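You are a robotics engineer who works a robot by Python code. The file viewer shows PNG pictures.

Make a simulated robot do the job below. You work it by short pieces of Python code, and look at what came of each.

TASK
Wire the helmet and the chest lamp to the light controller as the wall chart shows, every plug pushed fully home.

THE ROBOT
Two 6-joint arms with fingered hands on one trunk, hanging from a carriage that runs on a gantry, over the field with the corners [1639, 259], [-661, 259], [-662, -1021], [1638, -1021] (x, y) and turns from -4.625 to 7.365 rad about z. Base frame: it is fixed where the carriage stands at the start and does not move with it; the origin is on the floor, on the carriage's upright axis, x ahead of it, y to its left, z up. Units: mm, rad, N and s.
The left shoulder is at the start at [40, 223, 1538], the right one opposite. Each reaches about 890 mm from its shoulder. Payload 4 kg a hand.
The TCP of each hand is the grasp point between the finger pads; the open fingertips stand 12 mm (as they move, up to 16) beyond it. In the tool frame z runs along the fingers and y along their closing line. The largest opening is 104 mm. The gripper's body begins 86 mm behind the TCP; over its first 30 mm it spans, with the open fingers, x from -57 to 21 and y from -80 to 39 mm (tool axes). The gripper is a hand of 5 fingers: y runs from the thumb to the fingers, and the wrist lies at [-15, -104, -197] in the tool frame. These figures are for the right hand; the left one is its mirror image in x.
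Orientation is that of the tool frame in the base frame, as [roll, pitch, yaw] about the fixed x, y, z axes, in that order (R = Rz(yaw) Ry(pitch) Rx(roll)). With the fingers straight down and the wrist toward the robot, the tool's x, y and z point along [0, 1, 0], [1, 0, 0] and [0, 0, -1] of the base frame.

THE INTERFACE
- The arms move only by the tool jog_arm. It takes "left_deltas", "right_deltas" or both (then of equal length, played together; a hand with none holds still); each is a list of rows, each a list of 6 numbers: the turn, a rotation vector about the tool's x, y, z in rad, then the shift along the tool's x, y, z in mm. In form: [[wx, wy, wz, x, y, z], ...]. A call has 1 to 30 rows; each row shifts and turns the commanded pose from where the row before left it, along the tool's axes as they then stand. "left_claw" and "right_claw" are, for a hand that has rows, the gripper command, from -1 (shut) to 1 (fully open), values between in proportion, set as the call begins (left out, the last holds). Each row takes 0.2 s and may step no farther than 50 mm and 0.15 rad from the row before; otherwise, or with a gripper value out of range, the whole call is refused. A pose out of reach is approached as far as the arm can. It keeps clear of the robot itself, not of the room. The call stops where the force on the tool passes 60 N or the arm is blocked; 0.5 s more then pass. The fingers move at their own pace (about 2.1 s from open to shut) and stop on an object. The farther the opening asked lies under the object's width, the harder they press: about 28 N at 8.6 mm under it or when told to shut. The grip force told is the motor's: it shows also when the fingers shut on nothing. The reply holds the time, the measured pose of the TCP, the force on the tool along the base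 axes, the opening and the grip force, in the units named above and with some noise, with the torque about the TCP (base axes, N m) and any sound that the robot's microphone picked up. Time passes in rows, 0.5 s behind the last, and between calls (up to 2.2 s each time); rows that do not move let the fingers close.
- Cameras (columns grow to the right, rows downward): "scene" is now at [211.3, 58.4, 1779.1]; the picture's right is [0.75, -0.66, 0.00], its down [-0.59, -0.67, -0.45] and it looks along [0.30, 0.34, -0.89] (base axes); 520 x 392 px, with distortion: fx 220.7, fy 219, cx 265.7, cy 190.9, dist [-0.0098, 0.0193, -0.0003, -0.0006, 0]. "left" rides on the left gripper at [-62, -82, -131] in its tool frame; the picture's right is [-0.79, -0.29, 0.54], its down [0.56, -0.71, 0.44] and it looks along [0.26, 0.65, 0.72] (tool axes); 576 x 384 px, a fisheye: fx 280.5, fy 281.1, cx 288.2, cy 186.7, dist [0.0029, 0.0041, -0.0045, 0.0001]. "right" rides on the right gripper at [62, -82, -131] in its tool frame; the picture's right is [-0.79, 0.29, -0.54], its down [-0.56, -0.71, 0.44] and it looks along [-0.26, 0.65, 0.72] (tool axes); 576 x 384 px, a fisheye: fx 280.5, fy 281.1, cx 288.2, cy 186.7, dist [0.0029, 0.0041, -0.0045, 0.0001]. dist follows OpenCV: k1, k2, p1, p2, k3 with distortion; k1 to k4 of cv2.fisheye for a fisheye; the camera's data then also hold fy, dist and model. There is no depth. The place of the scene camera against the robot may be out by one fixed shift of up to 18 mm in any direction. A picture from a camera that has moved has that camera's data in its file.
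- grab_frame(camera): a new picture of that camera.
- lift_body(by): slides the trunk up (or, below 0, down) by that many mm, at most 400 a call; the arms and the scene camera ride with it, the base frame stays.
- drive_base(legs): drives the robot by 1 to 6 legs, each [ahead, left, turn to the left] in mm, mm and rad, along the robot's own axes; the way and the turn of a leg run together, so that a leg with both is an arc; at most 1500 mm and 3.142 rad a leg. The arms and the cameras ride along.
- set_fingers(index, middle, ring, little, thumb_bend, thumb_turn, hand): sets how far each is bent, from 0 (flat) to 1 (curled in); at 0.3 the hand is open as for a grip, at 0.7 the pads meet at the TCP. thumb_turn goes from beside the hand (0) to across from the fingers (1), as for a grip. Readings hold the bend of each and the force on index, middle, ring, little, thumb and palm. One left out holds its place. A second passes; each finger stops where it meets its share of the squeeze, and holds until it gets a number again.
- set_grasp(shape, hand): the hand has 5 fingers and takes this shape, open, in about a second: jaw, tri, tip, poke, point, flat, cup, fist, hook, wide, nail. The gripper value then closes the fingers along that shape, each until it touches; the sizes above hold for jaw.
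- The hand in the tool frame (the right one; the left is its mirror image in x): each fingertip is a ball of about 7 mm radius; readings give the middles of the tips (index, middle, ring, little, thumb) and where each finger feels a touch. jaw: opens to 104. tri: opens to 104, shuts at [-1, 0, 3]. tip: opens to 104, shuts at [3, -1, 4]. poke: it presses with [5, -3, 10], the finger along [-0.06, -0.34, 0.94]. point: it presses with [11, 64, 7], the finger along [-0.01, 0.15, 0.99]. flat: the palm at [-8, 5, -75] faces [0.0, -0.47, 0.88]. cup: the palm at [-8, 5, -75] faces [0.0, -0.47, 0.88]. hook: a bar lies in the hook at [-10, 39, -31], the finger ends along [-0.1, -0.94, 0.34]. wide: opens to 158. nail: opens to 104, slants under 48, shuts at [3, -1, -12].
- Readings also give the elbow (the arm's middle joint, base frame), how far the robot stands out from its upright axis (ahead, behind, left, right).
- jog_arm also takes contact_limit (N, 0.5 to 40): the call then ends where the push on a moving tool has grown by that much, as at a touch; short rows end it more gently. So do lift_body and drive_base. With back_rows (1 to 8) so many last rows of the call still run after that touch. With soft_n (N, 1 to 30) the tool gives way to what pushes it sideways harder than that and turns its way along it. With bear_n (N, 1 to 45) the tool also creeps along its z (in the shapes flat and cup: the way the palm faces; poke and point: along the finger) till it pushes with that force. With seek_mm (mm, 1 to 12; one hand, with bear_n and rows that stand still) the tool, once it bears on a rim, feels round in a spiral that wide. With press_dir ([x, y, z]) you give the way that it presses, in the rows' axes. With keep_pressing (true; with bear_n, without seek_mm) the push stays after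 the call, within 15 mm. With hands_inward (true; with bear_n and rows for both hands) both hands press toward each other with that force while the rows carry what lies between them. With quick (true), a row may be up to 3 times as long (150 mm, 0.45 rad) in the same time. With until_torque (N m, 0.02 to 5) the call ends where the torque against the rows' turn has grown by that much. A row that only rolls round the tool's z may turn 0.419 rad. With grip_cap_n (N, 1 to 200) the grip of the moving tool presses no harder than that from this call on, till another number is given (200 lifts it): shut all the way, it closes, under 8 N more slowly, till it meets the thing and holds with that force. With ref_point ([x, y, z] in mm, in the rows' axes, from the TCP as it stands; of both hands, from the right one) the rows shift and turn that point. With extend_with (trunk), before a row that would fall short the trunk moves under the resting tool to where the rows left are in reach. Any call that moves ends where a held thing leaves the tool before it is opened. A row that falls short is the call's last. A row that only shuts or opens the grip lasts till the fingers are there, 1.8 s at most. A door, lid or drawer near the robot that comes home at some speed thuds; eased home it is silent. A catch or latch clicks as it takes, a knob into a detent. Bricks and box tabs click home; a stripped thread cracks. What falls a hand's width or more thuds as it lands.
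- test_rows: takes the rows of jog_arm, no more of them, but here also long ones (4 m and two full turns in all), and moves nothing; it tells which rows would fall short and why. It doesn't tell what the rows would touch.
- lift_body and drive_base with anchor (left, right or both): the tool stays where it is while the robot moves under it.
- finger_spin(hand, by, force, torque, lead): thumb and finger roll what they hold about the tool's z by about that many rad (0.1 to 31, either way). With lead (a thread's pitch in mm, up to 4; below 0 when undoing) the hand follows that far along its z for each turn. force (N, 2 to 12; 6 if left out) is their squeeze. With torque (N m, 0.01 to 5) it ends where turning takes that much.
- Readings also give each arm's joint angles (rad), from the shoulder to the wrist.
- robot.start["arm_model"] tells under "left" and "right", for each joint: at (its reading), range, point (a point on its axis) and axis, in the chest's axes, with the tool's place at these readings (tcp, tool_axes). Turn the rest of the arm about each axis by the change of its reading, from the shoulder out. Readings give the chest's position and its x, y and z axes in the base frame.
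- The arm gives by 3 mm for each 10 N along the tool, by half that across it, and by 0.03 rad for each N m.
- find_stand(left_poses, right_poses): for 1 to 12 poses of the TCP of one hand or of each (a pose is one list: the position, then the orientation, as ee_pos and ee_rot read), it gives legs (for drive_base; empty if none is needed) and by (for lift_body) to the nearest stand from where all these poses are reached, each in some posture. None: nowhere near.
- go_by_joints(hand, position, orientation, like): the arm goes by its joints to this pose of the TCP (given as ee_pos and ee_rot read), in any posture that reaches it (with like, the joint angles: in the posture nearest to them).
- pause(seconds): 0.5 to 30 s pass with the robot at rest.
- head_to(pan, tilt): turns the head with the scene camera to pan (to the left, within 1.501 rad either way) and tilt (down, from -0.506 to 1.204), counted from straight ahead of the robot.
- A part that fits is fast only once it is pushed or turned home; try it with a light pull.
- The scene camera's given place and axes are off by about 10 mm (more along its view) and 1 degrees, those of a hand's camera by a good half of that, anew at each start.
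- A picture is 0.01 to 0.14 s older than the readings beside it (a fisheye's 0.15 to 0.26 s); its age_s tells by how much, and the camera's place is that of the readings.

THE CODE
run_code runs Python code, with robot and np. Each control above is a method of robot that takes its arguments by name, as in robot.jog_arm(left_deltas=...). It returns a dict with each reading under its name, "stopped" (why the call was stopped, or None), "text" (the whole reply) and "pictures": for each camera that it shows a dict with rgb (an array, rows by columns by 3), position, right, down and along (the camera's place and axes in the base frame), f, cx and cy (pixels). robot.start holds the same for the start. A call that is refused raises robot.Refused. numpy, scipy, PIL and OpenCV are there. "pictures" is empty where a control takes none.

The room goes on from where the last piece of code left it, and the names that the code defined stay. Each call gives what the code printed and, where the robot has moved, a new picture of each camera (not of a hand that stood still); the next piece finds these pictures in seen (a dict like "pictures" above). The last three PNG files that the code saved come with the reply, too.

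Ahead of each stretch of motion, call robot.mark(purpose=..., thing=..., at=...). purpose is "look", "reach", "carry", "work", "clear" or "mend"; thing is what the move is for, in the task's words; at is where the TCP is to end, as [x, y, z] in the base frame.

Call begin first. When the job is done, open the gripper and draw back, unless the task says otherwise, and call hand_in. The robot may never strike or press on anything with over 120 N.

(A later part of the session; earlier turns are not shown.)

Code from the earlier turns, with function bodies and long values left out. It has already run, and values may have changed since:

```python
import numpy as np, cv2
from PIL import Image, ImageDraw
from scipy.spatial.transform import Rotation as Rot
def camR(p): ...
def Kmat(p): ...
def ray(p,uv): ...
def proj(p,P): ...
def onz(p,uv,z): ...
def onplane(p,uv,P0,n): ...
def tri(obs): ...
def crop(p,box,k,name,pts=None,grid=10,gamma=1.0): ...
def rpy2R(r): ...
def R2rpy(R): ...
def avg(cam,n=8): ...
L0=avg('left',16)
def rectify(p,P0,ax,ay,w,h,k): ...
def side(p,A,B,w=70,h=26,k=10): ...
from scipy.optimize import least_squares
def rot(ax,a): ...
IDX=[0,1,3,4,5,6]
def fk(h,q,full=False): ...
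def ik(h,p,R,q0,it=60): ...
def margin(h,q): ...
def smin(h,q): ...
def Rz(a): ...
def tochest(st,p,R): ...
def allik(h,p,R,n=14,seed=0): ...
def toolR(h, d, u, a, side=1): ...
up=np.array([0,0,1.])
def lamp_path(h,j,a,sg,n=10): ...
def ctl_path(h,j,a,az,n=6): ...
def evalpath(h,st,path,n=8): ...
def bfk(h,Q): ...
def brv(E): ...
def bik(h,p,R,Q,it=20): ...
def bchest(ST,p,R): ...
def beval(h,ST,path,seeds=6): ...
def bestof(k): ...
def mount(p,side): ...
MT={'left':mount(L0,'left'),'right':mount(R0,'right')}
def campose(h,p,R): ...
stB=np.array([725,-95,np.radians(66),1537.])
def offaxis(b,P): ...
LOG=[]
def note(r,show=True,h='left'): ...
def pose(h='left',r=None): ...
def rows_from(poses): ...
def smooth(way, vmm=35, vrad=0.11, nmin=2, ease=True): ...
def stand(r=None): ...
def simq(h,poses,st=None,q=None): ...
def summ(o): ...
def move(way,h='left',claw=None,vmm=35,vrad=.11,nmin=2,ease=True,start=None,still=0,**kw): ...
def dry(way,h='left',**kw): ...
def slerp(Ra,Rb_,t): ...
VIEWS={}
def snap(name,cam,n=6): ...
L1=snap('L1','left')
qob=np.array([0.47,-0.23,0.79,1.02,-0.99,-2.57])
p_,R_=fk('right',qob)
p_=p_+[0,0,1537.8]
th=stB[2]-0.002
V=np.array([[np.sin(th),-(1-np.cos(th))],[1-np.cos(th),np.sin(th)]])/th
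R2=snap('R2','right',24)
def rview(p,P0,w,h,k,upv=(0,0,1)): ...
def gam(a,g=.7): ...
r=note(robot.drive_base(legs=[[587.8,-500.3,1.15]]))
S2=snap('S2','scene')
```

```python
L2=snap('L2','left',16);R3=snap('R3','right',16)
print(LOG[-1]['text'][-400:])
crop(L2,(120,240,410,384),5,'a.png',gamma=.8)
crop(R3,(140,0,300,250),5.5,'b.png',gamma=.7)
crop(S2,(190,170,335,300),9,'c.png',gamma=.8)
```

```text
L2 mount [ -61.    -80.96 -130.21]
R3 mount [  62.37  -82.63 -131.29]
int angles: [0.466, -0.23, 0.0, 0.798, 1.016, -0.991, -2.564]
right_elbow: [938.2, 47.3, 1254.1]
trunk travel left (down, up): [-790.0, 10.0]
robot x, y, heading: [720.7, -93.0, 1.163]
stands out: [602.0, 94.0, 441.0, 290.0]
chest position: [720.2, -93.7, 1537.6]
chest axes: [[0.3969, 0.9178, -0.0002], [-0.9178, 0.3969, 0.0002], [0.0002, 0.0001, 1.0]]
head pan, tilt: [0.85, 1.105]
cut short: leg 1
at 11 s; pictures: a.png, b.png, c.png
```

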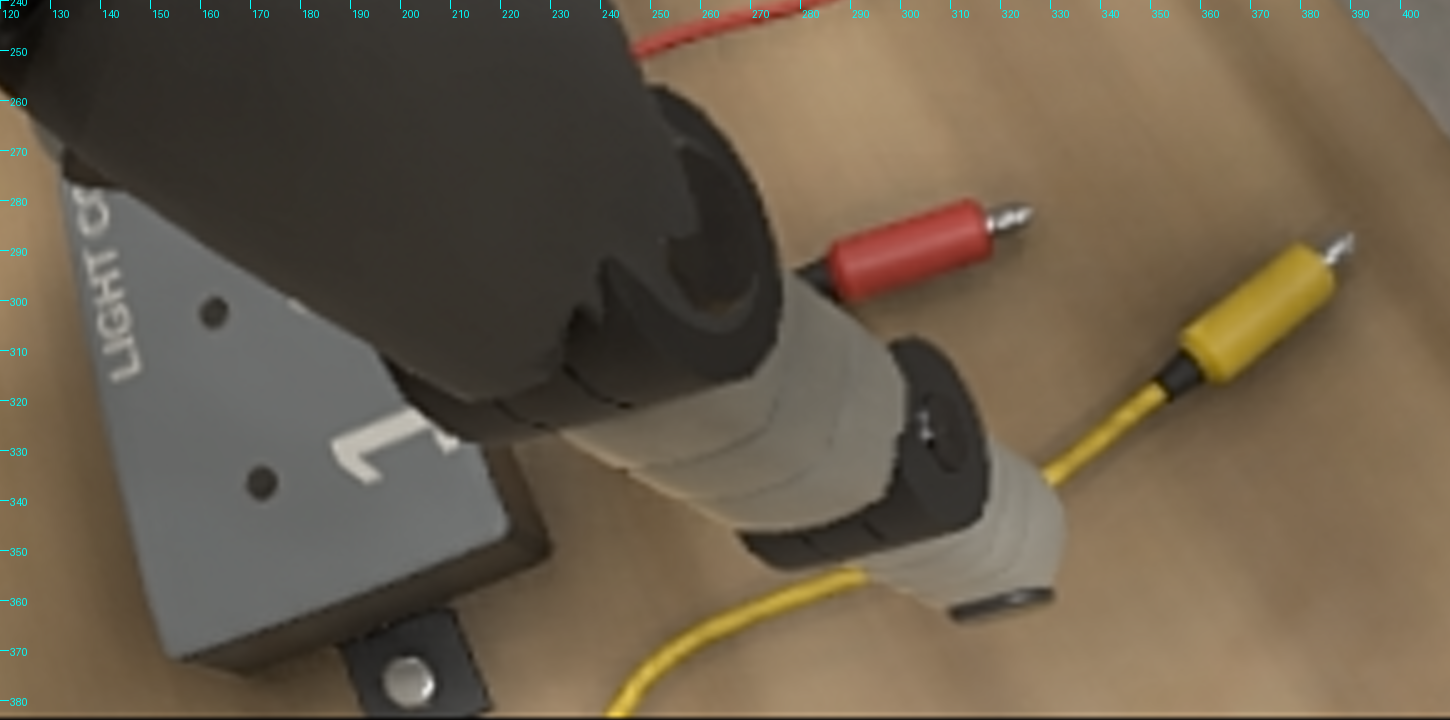

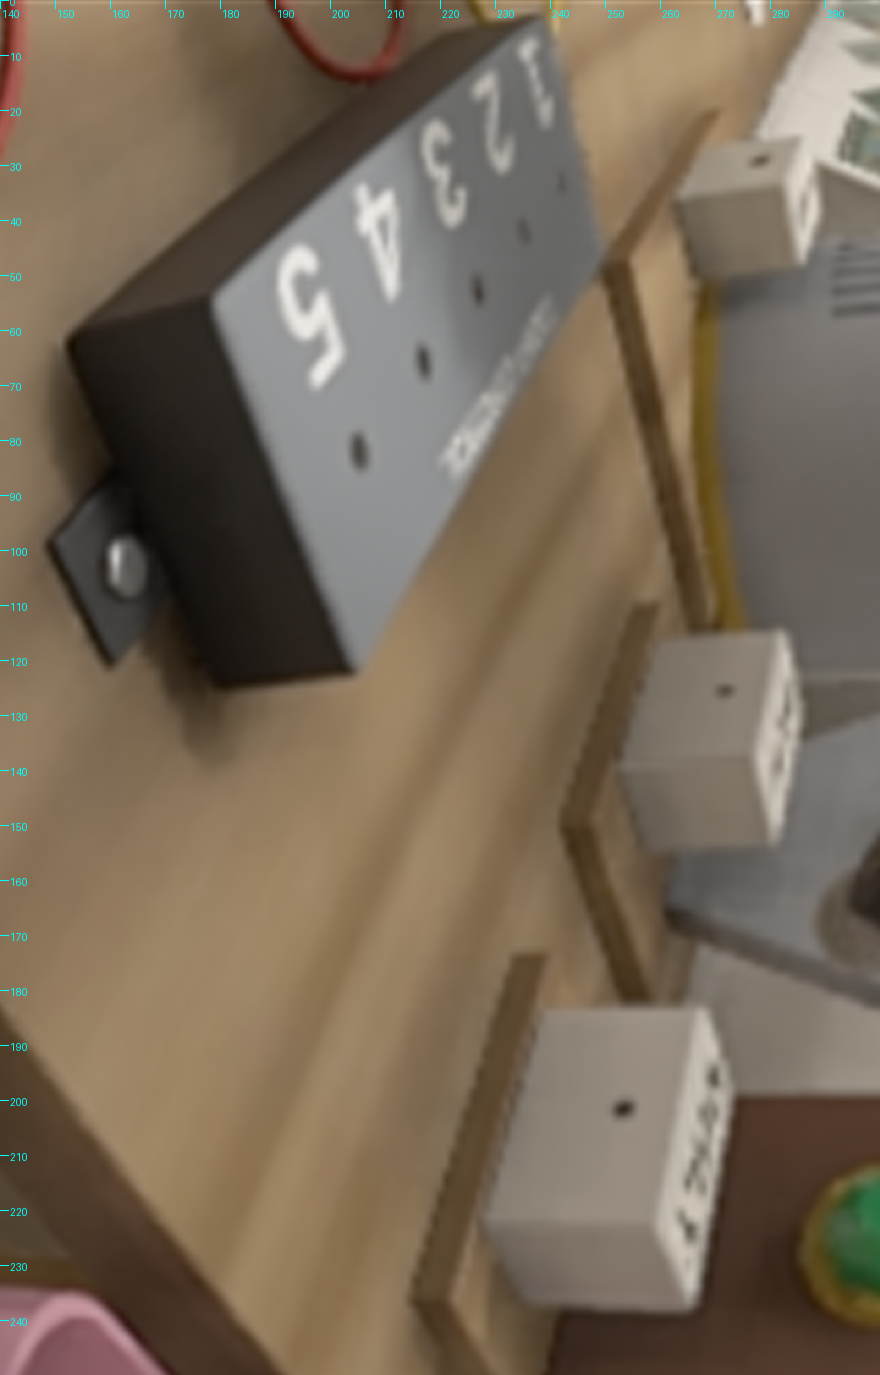

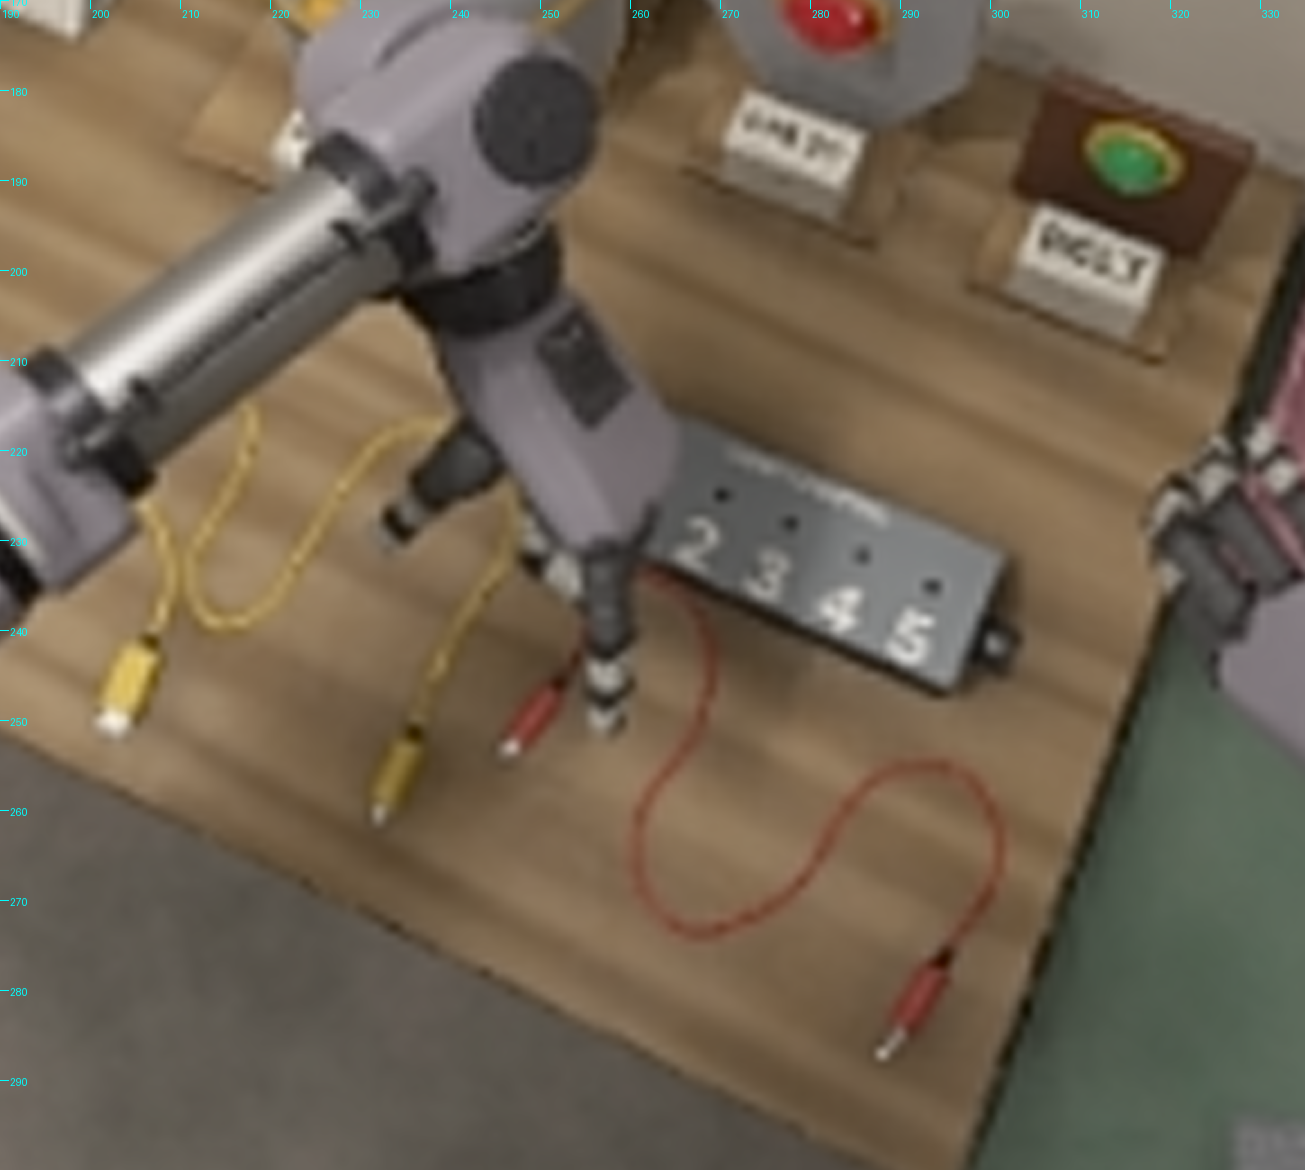

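```python
lib5=r'''
def blob(p,uv,rad=3.5,sign=-1):
    g=p['rgb'].astype(float).mean(2);u,v=uv
    for it in range(4):
        x0,y0=int(round(u)),int(round(v));n=int(rad*1.7)+2
        Y,X=np.mgrid[max(0,y0-n):min(g.shape[0],y0+n+1),max(0,x0-n):min(g.shape[1],x0+n+1)];G=g[Y,X];d=np.hypot(X-u,Y-v)
        ring=(d>rad)&(d<rad+1.8);A=np.c_[np.ones(ring.sum()),X[ring]-u,Y[ring]-v];c=np.linalg.lstsq(A,G[ring],rcond=None)[0]
        w=sign*(G-(c[0]+c[1]*(X-u)+c[2]*(Y-v)))*(d<=rad);w=np.clip(w-.2*w.max(),0,None)
        u,v=(w*X).sum()/w.sum(),(w*Y).sum()/w.sum()
    return (float(u),float(v))
MC={c:np.zeros(6) for c in('left','right','scene')}
def corr(p,m=None,e=None):
    m=MC[p['cam']] if m is None else m
    if e is not None: m=m+e
    Rc=camR(p);U,_,Vt=np.linalg.svd(Rc);Rc=U@Vt
    q=dict(p);R=Rc@Rot.from_rotvec(m[3:]/1000).as_matrix()
    q.update(position=p['position']+Rc@m[:3],right=R[:,0],down=R[:,1],along=R[:,2]);return q
OBS={};PTS={};VE={}
def add(pt,view,uv,sd=.3): OBS[pt,view]=(np.array(uv,float),sd)
def ba(show=True,sv=(.5,1.5)):
    names=sorted({k[0] for k in OBS});names=[n for n in names if sum(k[0]==n for k in OBS)>1]
    views=sorted({k[1] for k in OBS});cams=['left','right','scene']
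    for n in names:
        if n not in PTS: PTS[n]=tri([(corr(VIEWS[v]),OBS[n,v][0]) for v in views if (n,v) in OBS])[0]
    x0=np.r_[np.concatenate([MC[c] for c in cams]),np.concatenate([VE.get(v,np.zeros(6)) for v in views]),np.concatenate([PTS[n] for n in names])]
    nv=len(views);lst={v:[i for i,n in enumerate(names) if (n,v) in OBS] for v in views}
    UV={v:np.array([OBS[names[i],v][0] for i in lst[v]]) for v in views};SD={v:np.array([OBS[names[i],v][1] for i in lst[v]]) for v in views}
    def f(x,det=False):
        M=x[:18].reshape(3,6);E=x[18:18+6*nv].reshape(nv,6);P=x[18+6*nv:].reshape(-1,3);out=[];D={}
        for j,v in enumerate(views):
            if not lst[v]: continue
            p=VIEWS[v];e=proj(corr(p,M[cams.index(p['cam'])],E[j]),P[lst[v]]).reshape(-1,2)-UV[v];D[v]=e;out.append((e/SD[v][:,None]).ravel())
        if det: return D
        out.append((M/np.array([[4,4,4,8,8,8],[4,4,4,8,8,8],[12,12,12,15,15,15]])).ravel());out.append((E/np.repeat(sv,3)).ravel())
        if all('h%d'%i in names for i in range(1,6)):
            H=P[[names.index('h%d'%i) for i in range(1,6)]];out.append(np.diff(H,2,axis=0).ravel()/.05);out.append(np.diff(H[:,2])/.05)
            cz=[names.index(n) for n in names if n.startswith('ctrl_')];out.append((P[cz,2]-H[0,2])/.4)
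        return np.concatenate(out)
    r=least_squares(f,x0,loss='soft_l1',f_scale=2);x=r.x
    sd=np.sqrt(np.diag(np.linalg.pinv(r.jac.T@r.jac)))
    for i,c in enumerate(cams): MC[c]=x[6*i:6*i+6]
    for j,v in enumerate(views): VE[v]=x[18+6*j:24+6*j]
    for i,n in enumerate(names): PTS[n]=x[18+6*nv+3*i:21+6*nv+3*i]
    if show:
        for i,c in enumerate(cams): print(c,MC[c],'+-',sd[6*i:6*i+6])
        D=f(x,True)
        for v in D: print(v,VE[v],'rms %.2f'%np.sqrt((D[v]**2).mean()),[(names[i],e.round(1).tolist()) for i,e in zip(lst[v],D[v]) if np.abs(e).max()>.9])
        for i,n in enumerate(names): print(n,PTS[n],'+-',sd[18+6*nv+3*i:21+6*nv+3*i])
def V(name): return corr(VIEWS[name],None,VE.get(name))
'''
open('lib5.py','w').write(lib5);exec(lib5)
holes={'h1':dict(L0=(347.8,147.3),L2=(172.3,336.5),R3=(242.3,33.3),S0=(279.3,177)),
'h2':dict(L0=(338.8,134.7),R0=(5.4,69),L2=(162.8,302.4),R3=(235.2,41.8),S0=(285,172.8),S2=(270.2,225)),
'h3':dict(L0=(330.6,123),R0=(27.8,53.2),R3=(227,52.8),S0=(290,168.5),S2=(277.8,228.1)),
'h4':dict(L0=(323,112.7),R0=(49.3,39.8),R3=(217,65.6),S0=(295.2,164.3),S2=(285.8,231.7)),
'h5':dict(L0=(315.8,103.5),R0=(69.8,28.2),R3=(205.4,82.2),S0=(300.2,160.5),S2=(293.6,235.1)),
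'chest':dict(L0=(266.6,203.6),R2=(293.5,125.3),R3=(271.9,125.6)),
'belt':dict(R2=(298.8,185),R3=(253.4,201.6)),
'slot':dict(R2=(276.4,36.6),R3=(278.3,29.1))}
for n,d in holes.items():
    for v,uv in d.items():
        rad={'S':2.0,'L':3.2,'R':4.2}[v[0]]
        if v=='L2': rad=5
        if n in('chest','belt','slot') and v=='R3': rad=3
        if n in('chest','belt') and v=='R2': rad=2.6
        if n=='slot' and v=='R2': rad=5
        if n=='h1' and v=='R3': rad=3
        b=blob(VIEWS[v],uv,rad); 
        if np.hypot(b[0]-uv[0],b[1]-uv[1])>.6: print('shift',n,v,uv,b); b=uv
        add(n,v,b,.2)
add('slot','L0',(375,282.5),.4);add('slot','S0',(236.3,193.5),.4)
man={'ctrl_fL':dict(L0=(376,143.2),L2=(221.8,346),R3=(238,3),R2=(269,141),S0=(281.4,186)),
'ctrl_bL':dict(L0=(340,168.4),L2=(153.4,371.6),R2=(275.5,131.5),S0=(271.6,177)),
'ctrl_fR':dict(L0=(326.8,87),R0=(99.6,33.5),R3=(178.7,54),R2=(280,233.5),S2=(296,246.3),S0=(309,163)),
'ctrl_bR':dict(L0=(300.7,106.6),R0=(71.2,14.3),R3=(205,122.3),S2=(301.7,231.3),S0=(299.4,154.6)),
'corner':dict(S0=(347.5,182.5),L0=(385.5,35.8),R0=(227.5,94.8)),
'screwL':dict(L0=(367,169.2),L2=(201.8,376),S0=(274.7,185)),
'rB_tip':dict(S0=(300.6,200.8),L0=(426.3,107.6),R0=(56.8,177.8),L2=(326.4,282.3),R2=(239.6,176),S2=(246.2,253.5)),
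'yA_tip':dict(L0=(462.6,104.2),R0=(69.3,237.8),L2=(390.6,287),R2=(221.6,163.4),S2=(231.8,261.4)),
'rA_tip':dict(S0=(336.5,181.3),L0=(381.3,48.8),R0=(191.8,90.3),R2=(254.3,301.3),S2=(287.7,287.3)),
'rB_rel':dict(S0=(295.2,193.7),L0=(404,118.3),R0=(35.4,147.6),S2=(252.3,245.7)),
'yA_rel':dict(S0=(295,207.8),L0=(445.7,120.2),R0=(33.4,214),L2=(356,315.3),S2=(236,251.4)),
'rA_rel':dict(S0=(330,174.2),L0=(363.2,58),R0=(168.6,69.8),S2=(295,276.5)),
'yU_rel':dict(S0=(276.2,228),L0=(509.8,171.4),S2=(206.7,241.2)),
'yU_tip':dict(L0=(526.6,151.6),R2=(198,53.5)),
'Hb_fR':dict(L0=(360,259),R2=(284.6,53),R3=(282.7,31),S0=(241.7,188.3)),
'Hb_fL':dict(L0=(382.7,305.3),R2=(281.3,20.5),S0=(230.8,196.7)),
'Cb_fR':dict(L0=(257.5,187.7),R2=(299,137),R3=(276.8,137.3),S0=(261,151),S2=(283.7,191)),
'Cb_fL':dict(L0=(265.8,215.7),R2=(297.2,109.8),R3=(281.5,114.5),S0=(250.8,157.5),S2=(270.2,185.8)),
}
for n,d in man.items():
    for v,uv in d.items(): add(n,v,uv,.6)
ba()
crop(VIEWS['L2'],(180,100,340,260),6,'a.png',pts=proj(V('L2'),[PTS['corner'],PTS['rA_tip'],PTS['rA_rel']]))
```

```text
shift chest L0 (266.6, 203.6) (265.82257458833305, 203.6418564342475)
left [ 1.98 -0.14  8.11  6.37  9.81  0.33] +- [1.35 1.35 1.35 2.99 3.44 2.9 ]
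right [ 4.61 -0.13  4.48 -6.09 -5.85  0.31] +- [1.58 0.99 1.22 2.61 2.03 2.4 ]
scene [10.27 -0.29 20.86  3.14  4.45  8.23] +- [7.25 6.61 3.4  6.73 7.46 3.7 ]
L0 [-0.01  0.2  -0.07 -0.37  0.   -0.12] rms 0.26 []
L2 [ 0.04 -0.2   0.16  0.59  0.29  0.13] rms 0.10 []
R0 [-0.17 -0.    0.14 -1.08  0.3   0.36] rms 0.23 []
R2 [-0.25  0.27 -0.13 -0.32 -1.57 -0.4 ] rms 0.62 [('Cb_fL', [0.2, 1.5]), ('Hb_fR', [0.1, -1.1]), ('ctrl_bL', [2.1, -0.3]), ('ctrl_fR', [1.1, 0.5])]
R3 [ 0.53 -0.27  0.05  1.22  0.95  0.05] rms 0.60 [('Hb_fR', [-0.0, 2.0]), ('ctrl_fL', [1.8, -1.0]), ('ctrl_fR', [1.0, 0.2])]
S0 [-0.25  0.   -0.   -0.08 -2.9   0.37] rms 0.29 []
S2 [ 0.27 -0.01  0.03  0.11  3.03 -0.29] rms 0.27 []
Cb_fL [582.54 568.72 895.62] +- [1.29 1.32 1.82]
Cb_fR [644.93 568.15 895.16] +- [1.18 1.27 1.78]
Hb_fL [384.7  469.46 895.39] +- [1.03 1.34 2.12]
Hb_fR [447.19 468.55 896.1 ] +- [1.11 1.31 1.9 ]
belt [769.77 566.06 883.73] +- [1.   1.32 1.66]
chest [614.86 567.2  883.26] +- [0.93 1.06 1.66]
corner [856.74 180.06 843.74] +- [3.11 1.22 2.89]
ctrl_bL [595.66 436.63 873.5 ] +- [0.85 1.03 1.65]
ctrl_bR [782.84 436.16 873.25] +- [0.97 1.05 1.64]
ctrl_fL [595.77 369.75 872.96] +- [0.77 0.92 1.68]
ctrl_fR [782.47 369.13 872.98] +- [0.92 0.95 1.64]
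h1 [619.94 408.63 873.74] +- [0.67 0.84 1.6 ]
h2 [654.72 408.48 873.76] +- [0.65 0.82 1.6 ]
h3 [689.51 408.33 873.77] +- [0.65 0.82 1.6 ]
h4 [724.3  408.19 873.78] +- [0.67 0.83 1.6 ]
h5 [759.09 408.06 873.78] +- [0.72 0.86 1.6 ]
rA_rel [821.85 265.63 851.12] +- [1.87 1.19 2.26]
rA_tip [813.9  219.43 851.53] +- [1.41 1.1  1.88]
rB_rel [621.4  303.85 852.19] +- [0.89 1.02 1.93]
rB_tip [612.8  261.8  851.64] +- [0.71 0.85 1.68]
screwL [583.06 403.35 849.35] +- [1.08 1.08 2.52]
slot [415.81 468.46 883.28] +- [0.85 1.16 1.76]
yA_rel [570.85 255.79 851.31] +- [0.7  0.87 1.75]
yA_tip [575.54 213.12 851.83] +- [0.64 0.86 1.62]
yU_rel [442.28 241.   852.21] +- [1.28 1.59 3.2 ]
yU_tip [447.5  199.11 851.89] +- [0.82 1.3  1.69]
at 11 s; pictures: a.png
```

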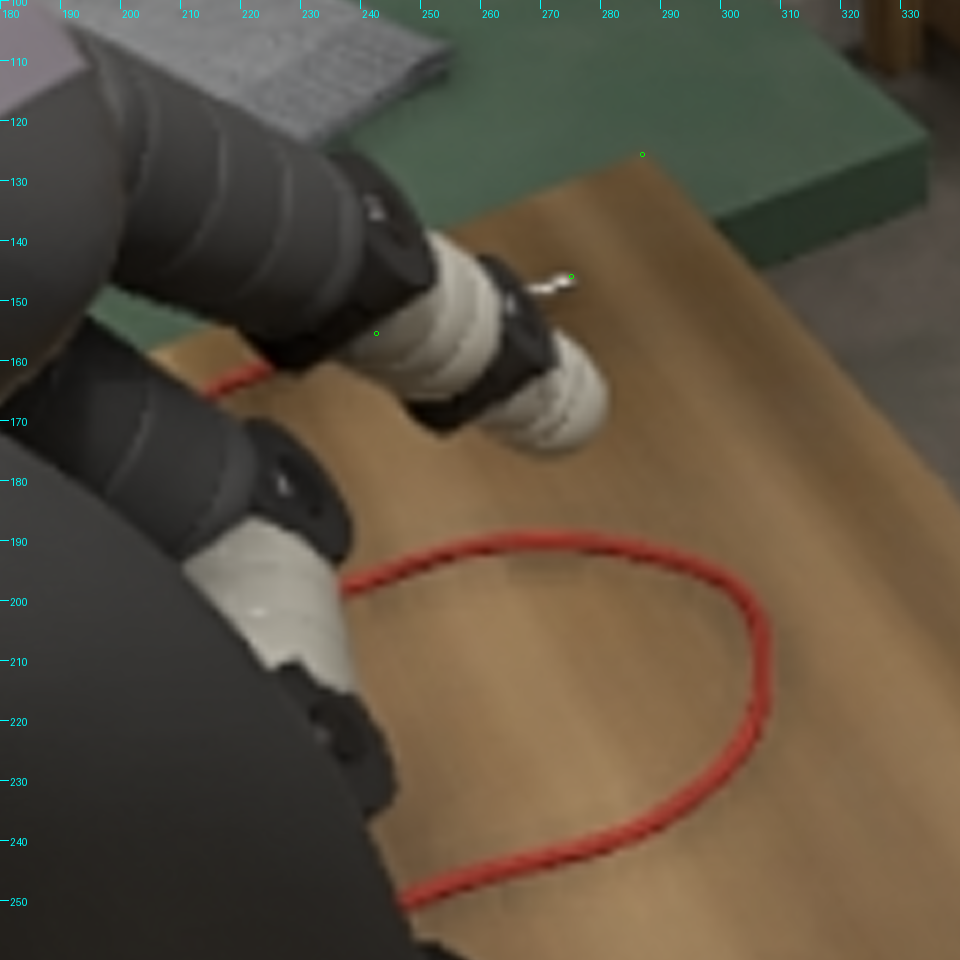

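```python
def tipproj(name):
    p=V(name);t,R=p['tcp'];return proj(p,t+p['tips'][[0,4]]@R.T),proj(VIEWS[name],t+p['tips'][[0,4]]@R.T)
print(tipproj('L2'))
def unit(v): v=np.array(v,float);return v/np.linalg.norm(v)
SK=np.radians(13)
def grasp_pose(c,d,a,pinch=(-3.2,-.7,4.5),sk=SK):
    R=toolR('left',d,up,a)@Rz(-sk);return np.array(c,float)-R@np.array(pinch),R
d=PTS['rB_tip']-PTS['rB_rel'];d[2]=0;d=unit(d);cB=PTS['rB_rel']+18.5*d;cB[2]=853
gp,gR=grasp_pose(cB,d,.55);print(cB,d,gp)
st=stand()
for az in(45,60,75,90):
    u=-np.array([np.cos(np.radians(az)),np.sin(np.radians(az)),0]);Ri=toolR('left',[0,0,-1],u,.55)@Rz(-SK)
    ps=smooth([pose(),(gp+[0,0,30],gR),(gp,gR),(gp+[0,10,60],gR),(PTS['h2']+[0,-10,70],Ri),(PTS['h2']+[0,0,15],Ri)]);print(az,end=' ');summ(simq('left',ps))
dry([(gp+[0,0,28],gR),(gp,gR)])
```

```text
(array([[272.33, 172.55],
       [317.99, 352.5 ]]), array([[278.58, 170.76],
       [322.72, 341.18]]))
[617.69 285.73 853.  ] [-0.2  -0.98  0.  ] [618.68 290.78 855.12]
45 ok False margin 0.0 sing 0.5 maxdq 0.24 q end [ 0.12  0.35  0.86  1.84 -1.19 -3.  ]
60 ok False margin 0.0 sing 0.62 maxdq 0.23 q end [-0.06  0.33  1.1   1.95 -0.88 -3.  ]
75 ok False margin 0.0 sing 0.45 maxdq 0.30 q end [-0.16  0.27  1.25  2.03 -0.59 -3.  ]
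90 ok False margin 0.0 sing 0.22 maxdq 0.48 q end [-0.21  0.21  1.31  2.25 -0.33 -3.  ]
ok True margin 0.21 sing 0.7 maxdq 0.13 q end [ 0.19  0.18  0.97  0.85 -1.5  -1.23]
6 every row is in reach
left fingertips at the last pose, as now bent (base frame): [[676.0, 279.0, 851.0], [620.0, 323.0, 890.0], [617.0, 341.0, 889.0], [614.0, 358.0, 887.0], [560.0, 290.0, 860.0]]
at 11 s; pictures: scene
```

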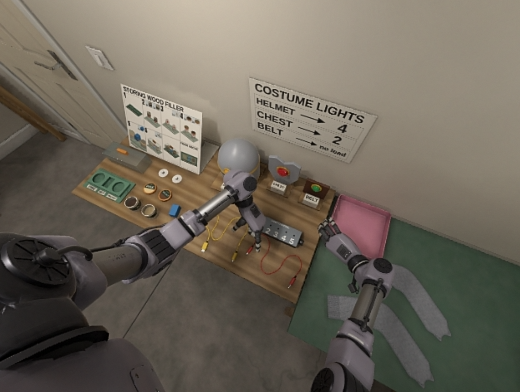

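```python
def ctlR(az,a,sk=SK):
    u=-np.array([np.cos(np.radians(az)),np.sin(np.radians(az)),0]);return toolR('left',[0,0,-1],u,a)@Rz(-sk)
print('pick sols',[q.round(2) for q in allik('left',*tochest(st,gp,gR),30)])
for hn in('h2','h4'):
  for a in(.55,.65):
    for az in(0,15,30,45,60,75,90,105,120):
        sols=allik('left',*tochest(st,PTS[hn]+[0,0,22],ctlR(az,a)),24)
        print(hn,a,az,[(q.round(2).tolist(),round(float(3*smin('left',q)),2)) for q in sols])
```

```text
pick sols [array([ 0.19,  0.18,  0.97,  0.85, -1.5 , -1.23]), array([ 0.24,  0.3 ,  0.56, -2.16,  1.36,  1.56])]
h2 0.55 0 []
h2 0.55 15 []
h2 0.55 30 []
h2 0.55 45 [([0.17, 0.29, 0.41, -1.21, 1.28, -0.38], 0.44)]
h2 0.55 60 [([-0.08, 0.34, 1.16, 1.93, -0.87, -2.99], 0.65), ([-0.03, 0.23, 0.72, -1.02, 1.0, -0.31], 0.71)]
h2 0.55 75 [([-0.18, 0.28, 1.29, 2.0, -0.57, -2.98], 0.49), ([-0.14, 0.14, 0.9, -0.84, 0.72, -0.38], 0.8)]
h2 0.55 90 [([-0.2, 0.02, 1.04, -0.55, 0.48, -0.62], 0.76)]
h2 0.55 105 [([-0.21, -0.1, 1.19, 0.06, 0.28, -1.22], 0.49)]
h2 0.55 120 [([-0.17, 0.02, 1.01, -2.56, -0.47, 1.66], 0.75), ([-0.2, -0.14, 1.36, 1.11, 0.3, -2.21], 0.23)]
h2 0.65 0 []
h2 0.65 15 []
h2 0.65 30 [([0.62, 0.33, 0.06, 1.53, -1.45, 2.88], 0.35)]
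h2 0.65 45 [([0.06, 0.36, 1.05, 1.72, -1.14, -2.88], 0.66), ([0.12, 0.3, 0.55, -1.29, 1.21, -0.21], 0.58)]
h2 0.65 60 [([-0.09, 0.33, 1.25, 1.75, -0.84, -2.76], 0.68), ([-0.05, 0.25, 0.8, -1.13, 0.94, -0.13], 0.78)]
h2 0.65 75 [([-0.19, 0.26, 1.39, 1.71, -0.55, -2.65], 0.49), ([-0.15, 0.16, 0.96, -0.98, 0.66, -0.16], 0.78)]
h2 0.65 90 [([-0.25, 0.14, 1.47, 1.54, -0.28, -2.49], 0.27), ([-0.21, 0.05, 1.08, -0.73, 0.4, -0.36], 0.64)]
h2 0.65 105 [([-0.22, -0.1, 1.26, 0.01, 0.15, -1.1], 0.27), ([-0.25, -0.05, 1.44, 0.88, -0.01, -1.92], 0.12)]
h2 0.65 120 [([-0.19, 0.03, 1.08, -2.44, -0.35, 1.61], 0.58), ([-0.23, -0.04, 1.46, 1.78, 0.24, -2.72], 0.27)]
h4 0.55 0 []
h4 0.55 15 []
h4 0.55 30 []
h4 0.55 45 [([0.11, 0.24, 0.98, 1.71, -1.1, -2.99], 0.6), ([0.18, 0.19, 0.47, -1.27, 1.17, -0.34], 0.5)]
h4 0.55 60 [([-0.04, 0.2, 1.19, 1.75, -0.81, -2.91], 0.62), ([0.01, 0.12, 0.73, -1.11, 0.9, -0.3], 0.71)]
h4 0.55 75 [([-0.13, 0.12, 1.3, 1.77, -0.52, -2.89], 0.45), ([-0.08, 0.02, 0.88, -0.91, 0.65, -0.4], 0.74)]
h4 0.55 90 [([-0.13, -0.1, 0.99, -0.56, 0.43, -0.72], 0.67)]
h4 0.55 105 [([-0.14, -0.22, 1.14, 0.17, 0.27, -1.44], 0.42)]
h4 0.55 120 [([-0.11, -0.26, 1.22, 0.97, 0.37, -2.18], 0.31), ([-0.07, -0.1, 0.89, -2.57, -0.53, 1.56], 0.77)]
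h4 0.65 0 []
h4 0.65 15 []
h4 0.65 30 [([0.31, 0.24, 0.76, 1.5, -1.35, -2.99], 0.42), ([0.47, 0.24, 0.06, -1.55, 1.35, -0.42], 0.08)]
h4 0.65 45 [([0.09, 0.23, 1.08, 1.57, -1.08, -2.81], 0.69), ([0.15, 0.2, 0.58, -1.37, 1.12, -0.16], 0.62)]
h4 0.65 60 [([-0.05, 0.18, 1.27, 1.55, -0.8, -2.68], 0.67), ([0.0, 0.14, 0.8, -1.24, 0.85, -0.1], 0.76)]
h4 0.65 75 [([-0.14, 0.09, 1.38, 1.46, -0.52, -2.56], 0.5), ([-0.09, 0.05, 0.94, -1.08, 0.59, -0.17], 0.69)]
h4 0.65 90 [([-0.18, -0.03, 1.42, 1.28, -0.26, -2.4], 0.31), ([-0.14, -0.08, 1.04, -0.76, 0.34, -0.45], 0.54)]
h4 0.65 105 [([-0.17, 0.01, 1.33, 2.48, -0.03, 2.81], 0.08)]
h4 0.65 120 [([-0.1, -0.09, 0.97, -2.45, -0.41, 1.51], 0.65), ([-0.14, -0.19, 1.36, 1.55, 0.27, -2.65], 0.25)]
at 11 s; pictures: none, as the robot has not moved
```

```python
def lamp_path2(c,d,t,a,sk,sg=1,n=14,roll=0,hz=60):
    p0,R0_=grasp_pose(c,d,a,sk=sk);ang=np.pi/2-np.arctan2(d[1],d[0])
    if sg<0: ang-=2*np.pi
    p1=np.array(t,float);out=[(p0,R0_)]
    for u in np.linspace(0,1,n): out.append((p0*(1-u)+(p1-[0,40,0])*u+[0,0,hz],rot([0,1,0],roll*u)@Rz(ang*u)@R0_))
    out.append((p1-[0,30,0],out[-1][1]));out.append((p1,out[-1][1]));return out
def branches(st,path):
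    for q in allik('left',*tochest(st,*path[0]),24):
        o=simq('left',path,st,q);print('   start',q,end=' ');summ(o)
dU=unit([.12,-.99,0]);cU=PTS['yU_rel']+19*dU
dA=unit([-.17,-.985,0]);cA=PTS['rA_rel']+18.5*dA
dY=unit([.11,-.994,0]);cY=PTS['yA_rel']+18.5*dY
for a,sk in((0.1,0),(.3,SK),(.5,SK)):
    print('usb',a,sk);branches(st,lamp_path2(cU,dU,PTS['slot']-[0,15,0],a,sk))
    for sa in([900,-50,1.05,1537],[1000,-50,1.16,1537],list(st)):
        print('rA',a,sk,sa);branches(np.array(sa),lamp_path2(cA,dA,PTS['chest']-[0,15,0],a,sk))
g2=grasp_pose(cY,dY,.55);print('yA');branches(st,smooth([g2,(g2[0]+[0,0,60],g2[1]),(PTS['h4']+[0,-10,70],ctlR(90,.55)),(PTS['h4']+[0,0,15],ctlR(90,.55))]))
```

```text
usb 0.1 0
   start [-0.43  0.58  1.04 -1.46  0.95  1.13] ok False margin 0.0 sing 0.15 maxdq 0.89 q end [-0.53  0.45  2.   -2.86  0.63  3.  ]
   start [-0.48  0.59  1.49  1.39 -0.94 -1.51] ok True margin 0.42 sing 0.59 maxdq 0.44 q end [ 0.15  0.21  0.93 -0.45 -1.28  2.14]
rA 0.1 0 [900, -50, 1.05, 1537]
   start [-0.35  0.32  1.27 -1.98  1.02  1.38] ok False margin 0.0 sing 0.41 maxdq 0.44 q end [-0.26  0.53  1.62 -2.86  0.84  3.  ]
   start [-0.37  0.16  1.64  0.85 -1.19 -1.42] ok True margin 0.47 sing 0.73 maxdq 0.41 q end [ 0.25  0.28  0.76 -0.37 -1.24  2.18]
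rA 0.1 0 [1000, -50, 1.16, 1537]
   start [-0.34  0.44  1.18 -1.84  1.1   1.2 ] ok False margin 0.0 sing 0.3 maxdq 0.65 q end [ 0.01  0.58  1.21 -2.86  0.85  3.  ]
   start [-0.38  0.34  1.58  1.04 -1.22 -1.55] ok True margin 0.48 sing 0.45 maxdq 0.43 q end [ 0.37  0.34  0.51 -0.38 -1.04  2.09]
rA 0.1 0 [np.float64(720.2), np.float64(-93.7), np.float64(1.163), np.float64(1537.6)]
   start [ 0.07 -0.04  0.96 -2.44  1.08  1.48] ok False margin 0.0 sing 0.12 maxdq 0.35 q end [-0.53 -0.14  2.44 -2.86  0.37  3.  ]
   start [ 0.05 -0.25  1.21  0.43 -1.22 -1.44] ok False margin 0.1 sing 0.53 maxdq 0.40 q end [ 0.54 -0.04  0.53 -0.62 -1.34  2.25]
usb 0.3 0.22689280275926285
   start [-0.37  0.58  0.97 -1.5   1.    1.42] ok False margin 0.0 sing 0.15 maxdq 3.95 q end [ 0.08  0.45  1.22 -2.86  1.43 -0.87]
   start [-0.42  0.58  1.43  1.38 -1.   -1.22] ok True margin 0.44 sing 0.56 maxdq 0.45 q end [ 0.11  0.2   0.98 -0.45 -1.26  2.45]
rA 0.3 0.22689280275926285 [900, -50, 1.05, 1537]
   start [-0.33  0.17  1.58  0.85 -1.22 -1.12] ok True margin 0.5 sing 0.81 maxdq 0.41 q end [ 0.2   0.27  0.83 -0.37 -1.23  2.49]
   start [-0.3   0.33  1.21 -2.    1.06  1.68] ok False margin 0.0 sing 0.37 maxdq 3.71 q end [ 0.17  0.51  1.02 -2.86  1.36 -0.83]
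rA 0.3 0.22689280275926285 [1000, -50, 1.16, 1537]
   start [-0.29  0.44  1.12 -1.88  1.13  1.5 ] ok False margin 0.0 sing 0.23 maxdq 0.55 q end [-0.55  0.62  1.97 -2.86  0.45  3.  ]
   start [-0.33  0.34  1.53  1.02 -1.25 -1.26] ok True margin 0.52 sing 0.58 maxdq 0.44 q end [ 0.3   0.34  0.62 -0.36 -1.05  2.39]
rA 0.3 0.22689280275926285 [np.float64(720.2), np.float64(-93.7), np.float64(1.163), np.float64(1537.6)]
   start [ 0.11 -0.23  1.13  0.44 -1.22 -1.14] ok False margin 0.13 sing 0.53 maxdq 0.39 q end [ 0.52 -0.05  0.53 -0.63 -1.3   2.57]
   start [ 0.13 -0.03  0.88 -2.44  1.08  1.77] ok False margin 0.0 sing 0.05 maxdq 0.32 q end [-0.63 -0.14  2.51 -2.86  0.25  3.  ]
usb 0.5 0.22689280275926285
   start [-0.2   0.57  0.76 -1.6   1.21  1.49] ok False margin 0.0 sing 0.23 maxdq 4.02 q end [-0.02  0.45  1.35 -2.86  1.33 -0.7 ]
   start [-0.26  0.56  1.23  1.39 -1.23 -1.19] ok True margin 0.34 sing 0.44 maxdq 0.57 q end [ 0.01  0.18  1.03 -0.58 -1.11  2.65]
rA 0.5 0.22689280275926285 [900, -50, 1.05, 1537]
   start [-0.2   0.19  1.43  0.91 -1.38 -1.05] ok True margin 0.29 sing 0.72 maxdq 0.50 q end [ 0.09  0.26  0.91 -0.5  -1.11  2.7 ]
   start [-0.17  0.32  1.05 -2.02  1.23  1.75] ok False margin 0.0 sing 0.21 maxdq 3.97 q end [ 0.06  0.5   1.17 -2.86  1.29 -0.64]
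rA 0.5 0.22689280275926285 [1000, -50, 1.16, 1537]
   start [-0.15  0.42  0.95 -1.96  1.31  1.57] ok False margin 0.0 sing 0.2 maxdq 3.80 q end [ 0.13  0.56  0.98 -2.86  1.08 -0.76]
   start [-0.19  0.32  1.36  1.02 -1.43 -1.2 ] ok True margin 0.39 sing 0.53 maxdq 0.55 q end [ 0.16  0.33  0.75 -0.47 -0.93  2.61]
rA 0.5 0.22689280275926285 [np.float64(720.2), np.float64(-93.7), np.float64(1.163), np.float64(1537.6)]
   start [ 0.27 -0.18  0.88  0.54 -1.3  -1.07] ok False margin 0.01 sing 0.22 maxdq 0.62 q end [ 0.54 -0.07  0.33 -0.93 -1.1   2.93]
   start [ 0.3  -0.01  0.57 -2.39  1.15  1.79] ok False margin 0.0 sing 0.07 maxdq 2.03 q end [ 0.54 -0.07  0.33 -0.93 -1.1   2.93]
yA
   start [-0.13  0.31  1.3   1.09 -1.31 -0.99] ok False margin 0.0 sing 0.2 maxdq 0.47 q end [-0.15  0.05  1.29  2.04 -0.28 -3.  ]
   start [-0.09  0.4   0.87 -1.86  1.21  1.75] ok True margin 0.29 sing 0.32 maxdq 0.50 q end [-0.11 -0.1   0.95 -0.53  0.45 -0.75]
at 11 s; pictures: none, as the robot has not moved
```

```python
qA=np.array([-0.08,0.34,1.16,1.93,-0.87,-2.7])
for dz in(0,-60,-120,-180):
  s2=st+[0,0,0,dz]
  for a,sk in((.55,0),(.55,6),(.55,13),(.6,13)):
    row=[]
    for hn in('h2','h4'):
      for az in(45,60,75,90):
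        q,ok=ik('left',*tochest(s2,PTS[hn]+[0,0,22],ctlR(az,a,np.radians(sk))),qA)
        row.append('%5.2f/%.2f'%(margin('left',q),3*smin('left',q)) if ok else '   --     ')
    q,ok=ik('left',*tochest(s2,*grasp_pose(cB,unit([-.2,-.98,0]),a,sk=np.radians(sk))),[0.19,0.18,0.97,0.85,-1.5,-1.23])
    print(dz,a,sk,' '.join(row),'pick',ok,round(margin('left',q),2))
```

```text
0 0.55 0    --       0.07/0.70  0.21/0.53  0.43/0.35  0.00/0.72  0.15/0.71  0.30/0.56  0.35/0.39 pick True 0.44
0 0.55 6    --       0.04/0.67  0.13/0.49  0.23/0.26  0.01/0.66  0.13/0.66  0.23/0.49  0.33/0.29 pick True 0.46
0 0.55 13    --       0.01/0.65  0.02/0.49    --       0.01/0.60  0.09/0.62  0.12/0.45    --      pick True 0.5
0 0.6 13  0.03/0.62  0.13/0.66  0.19/0.48  0.21/0.22  0.10/0.65  0.21/0.64  0.29/0.46  0.33/0.24 pick True 0.49
-60 0.55 0  0.18/0.91  0.34/0.77  0.56/0.61  0.48/0.55  0.26/0.94  0.42/0.83  0.46/0.72  0.29/0.64 pick True 0.25
-60 0.55 6  0.19/0.87  0.32/0.73  0.51/0.53  0.50/0.44  0.27/0.90  0.42/0.77  0.47/0.63  0.31/0.52 pick True 0.3
-60 0.55 13  0.20/0.84  0.30/0.69  0.43/0.45  0.52/0.30  0.29/0.85  0.40/0.71  0.49/0.53  0.33/0.38 pick True 0.35
-60 0.6 13  0.29/0.86  0.41/0.70  0.59/0.49  0.50/0.39  0.38/0.88  0.51/0.74  0.48/0.59  0.31/0.47 pick True 0.32
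-120 0.55 0  0.38/0.97  0.58/0.78  0.60/0.72  0.46/0.80  0.47/1.03  0.60/0.91  0.44/0.89  0.24/0.90 pick True 0.13
-120 0.55 6  0.39/0.94  0.57/0.71  0.62/0.62  0.47/0.68  0.49/0.99  0.62/0.84  0.45/0.80  0.25/0.79 pick True 0.18
-120 0.55 13  0.41/0.91  0.55/0.65  0.64/0.51  0.47/0.54  0.52/0.93  0.63/0.76  0.46/0.69  0.26/0.64 pick True 0.24
-120 0.6 13  0.50/0.92  0.67/0.68  0.62/0.58  0.47/0.63  0.60/0.96  0.62/0.81  0.45/0.76  0.25/0.74 pick True 0.2
-180 0.55 0  0.56/0.93  0.49/0.76  0.42/0.83  0.41/1.02  0.61/1.04  0.50/0.95  0.42/1.01  0.19/1.12 pick True 0.06
-180 0.55 6  0.58/0.90  0.51/0.68  0.43/0.75  0.42/0.94  0.63/0.99  0.51/0.89  0.43/0.95  0.20/1.04 pick True 0.1
-180 0.55 13  0.58/0.86  0.53/0.60  0.44/0.64  0.44/0.82  0.65/0.94  0.53/0.82  0.44/0.86  0.20/0.92 pick True 0.16
-180 0.6 13  0.66/0.87  0.51/0.65  0.43/0.72  0.43/0.91  0.63/0.97  0.51/0.87  0.43/0.92  0.19/1.00 pick True 0.12
at 11 s; pictures: none, as the robot has not moved
```

```python
s2=st+[0,0,0,-65]
print(simq('right',[pose('right')],s2))
SK=np.radians(8)
gp,gR=grasp_pose(cB,d,.55,sk=SK)
robot.mark(purpose='reach',thing='red lead, controller plug',at=[float(x) for x in gp])
r=note(robot.lift_body(by=-65,anchor='right'));print(r['right_ee_pos'],r['right_ee_rot'],r['chest position'],r['right_joint angles'])
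L3=snap('L3','left')
r=move([(gp+[0,0,24],gR)],claw=-.35,vmm=8,vrad=.04,nmin=6)
print(r['left_fingertips'],gp+[0,0,24],R2rpy(gR))
L4=snap('L4','left',12);R4=snap('R4','right',12)
crop(L4,(200,150,420,384),4.5,'a.png',gamma=.8,pts=np.vstack([tipproj('L4')[0],proj(V('L4'),[PTS['rB_tip'],PTS['rB_rel'],cB,PTS['yA_tip'],PTS['yA_rel']])]))
```

```text
[(True, 0.11, np.float64(0.98), array([ 0.34, -0.29,  1.19,  0.83, -1.15, -2.31]))]
t 11.9 stop: None | left [604.6, 299.8, 954.5] [3.139, 0.497, 1.396] F [0.7, -0.8, 0.2] T [-0.02, -0.01, 0.02] gap 99.1 grip 0.1
   extra {'right hand out of reach, approached as far as the arm can': 'row 1'}
[895.6, 449.9, 956.1] [2.876, 0.806, -1.816] [720.3, -92.9, 1527.8] [0.438, -0.239, 0.0, 0.874, 0.979, -1.018, -2.513]
L3 mount [ -61.3   -79.41 -130.55]
t 14.8 stop: None | left [620.4, 290.6, 877.6] [-3.057, 0.546, 1.532] F [0.4, 0.1, 0.5] T [0.02, 0.0, -0.02] gap 35.5 grip 0.0
   extra {"left joints allow a turn about the tool's z of": [0.524, -2.094]}
[[-7.8, 23.3, 4.4], [9.7, -3.8, -47.4], [26.1, -6.5, -54.8], [42.2, -10.2, -61.6], [-0.1, -24.7, 2.6]] [618.96 290.71 879.13] [-3.06  0.54  1.53]
L4 mount [ -62.23  -81.25 -132.25]
R4 mount [  63.51  -82.26 -132.  ]
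at 15 s; pictures: scene, left, a.png
```

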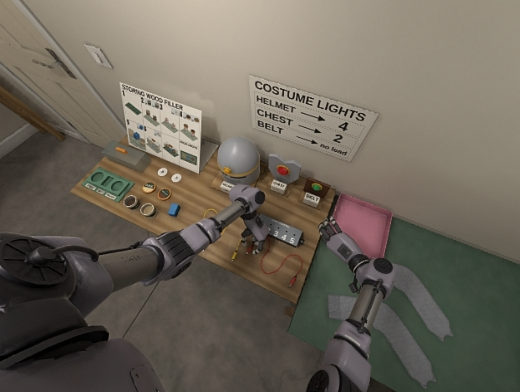

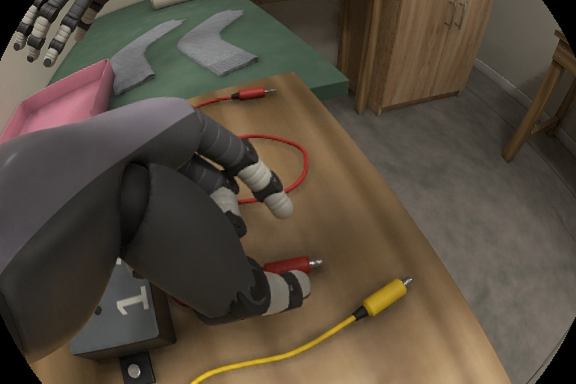

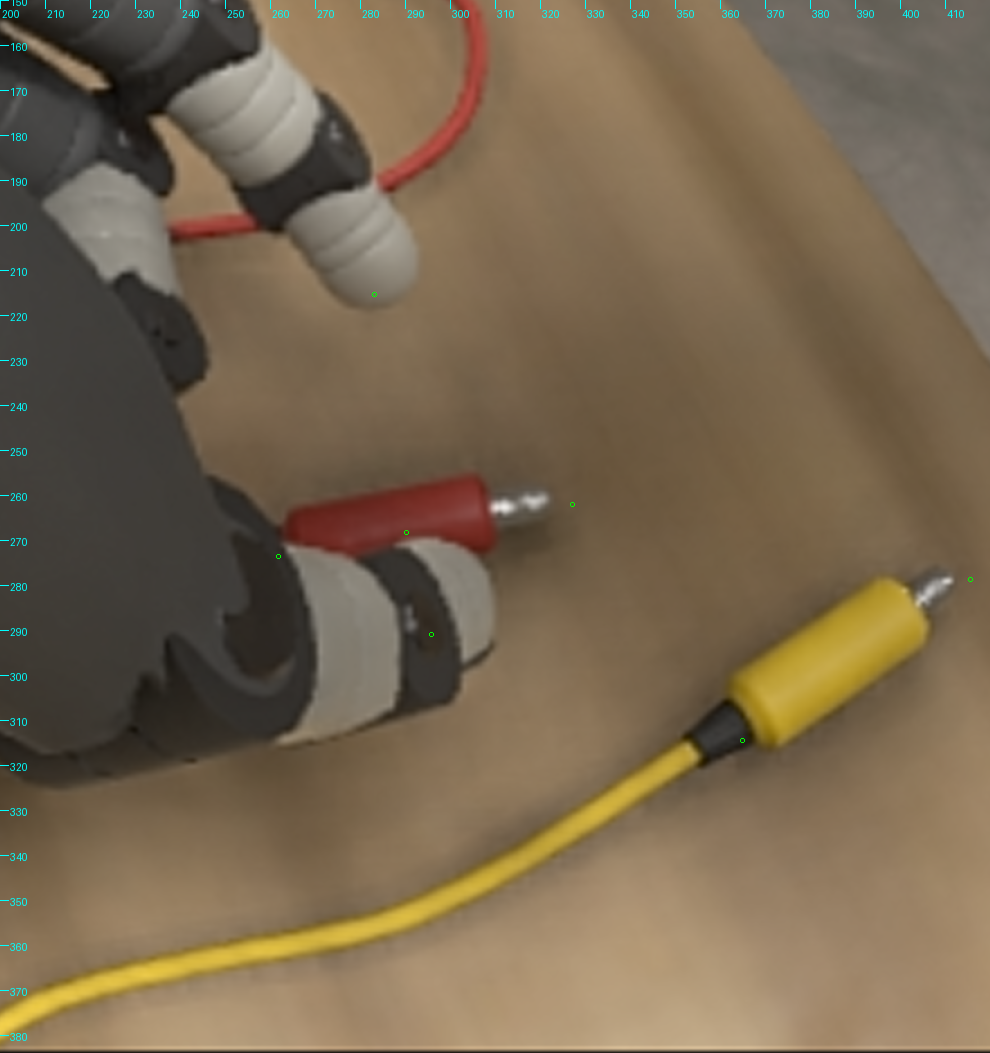

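```python
for n,p in VIEWS.items():
    if p['cam']!='scene':
        t,R=p['tcp'];Rm=R.T@camR(p);ref=MT[p['cam']][1]
        print(n,p['position'],t,R.T@(p['position']-t),Rot.from_matrix(ref.T@Rm).as_rotvec()*1000)
for r in LOG:
    for h in('left','right'):
        p_,R_=fk(h,np.array(r[h+'_joint angles'])[IDX]);Rc=np.array(r['chest axes']).T
        print(r['time_s'],h,np.array(r[h+'_ee_pos'])-(Rc@p_+r['chest position']),Rot.from_matrix(rpy2R(r[h+'_ee_rot'])@(Rc@R_).T).as_rotvec()*1000,end=' | ')
    print()
crop(L4,(60,270,200,384),6,'a.png',gamma=.7)
crop(L4,(200,60,320,150),7,'b.png',gamma=.8)
crop(L3,(120,240,410,384),5,'c.png',gamma=.8)
```

```text
L0 [ 322.5  410.1 1213.6] [ 404.4  470.4 1083.5] [ -60.24  -81.77 -130.21] [-0.  0.  0.]
R0 [ 535.8  139.5 1113.6] [618.3  77.8 980.4] [  61.72  -82.54 -133.17] [ 0.  0. -0.]
L1 [ 304.4  344.7 1108.5] [315.  260.6 963.8] [ -60.86  -83.67 -131.98] [ 2.69  0.54 -1.54]
R1 [ 535.8  139.5 1113.6] [618.3  77.7 980.4] [  61.82  -82.54 -133.17] [0.02 0.03 0.  ]
R2 [469.1 -77.2 983.8] [569.1  53.5 955.9] [  62.89  -80.78 -131.83] [-3.55  0.19  0.64]
L2 [ 526.2  321.8 1107.6] [605.  299.1 964.4] [ -61.    -80.96 -130.21] [ 1.34 -2.01  0.48]
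R3 [976.4 305.1 983.1] [894.5 448.2 955.4] [  62.37  -82.63 -131.29] [-3.33 -0.37 -0.16]
L3 [ 527.5  321.8 1098.3] [604.6 299.8 954.5] [ -61.3   -79.41 -130.55] [ 4.14 -0.69 -0.38]
L4 [ 551.4  312.1 1028.4] [620.4 290.6 877.6] [ -62.23  -81.25 -132.25] [3.27 1.71 0.27]
R4 [976.9 305.5 983.3] [895.5 449.9 956. ] [  63.51  -82.26 -132.  ] [-3.43 -0.82 -0.07]
3.5 left [-0.57 -1.01 -0.07] [ 0.15  1.8  -0.86] | 3.5 right [ 0.28 -0.47 -0.99] [0.37 1.19 0.2 ] | 
4.4 left [ 0.2  -0.51  0.41] [ 0.42 -2.79 -1.65] | 4.4 right [ 0.39 -0.91 -1.03] [-1.13  0.45  1.14] | 
6.9 left [ 0.49 -0.25  0.57] [ 1.47 -3.49 -0.99] | 6.9 right [ 1.17 -0.88  0.76] [ 0.52 -0.24  1.46] | 
11.1 left [-0.86  0.61  1.08] [ 0.93  0.25 -1.63] | 11.1 right [-1.49 -0.8   0.26] [-0.44  0.39 -0.17] | 
11.9 left [-1.87 -0.67  0.38] [ 1.17  2.68 -1.71] | 11.9 right [-0.04 -0.08  0.96] [ 0.78 -1.38 -0.87] | 
14.8 left [-0.67 -0.04 -0.29] [2.17 1.69 0.78] | 14.8 right [ 0.04 -0.24  0.89] [ 0.38 -1.97  0.36] |
at 15 s; pictures: a.png, b.png, c.png
```

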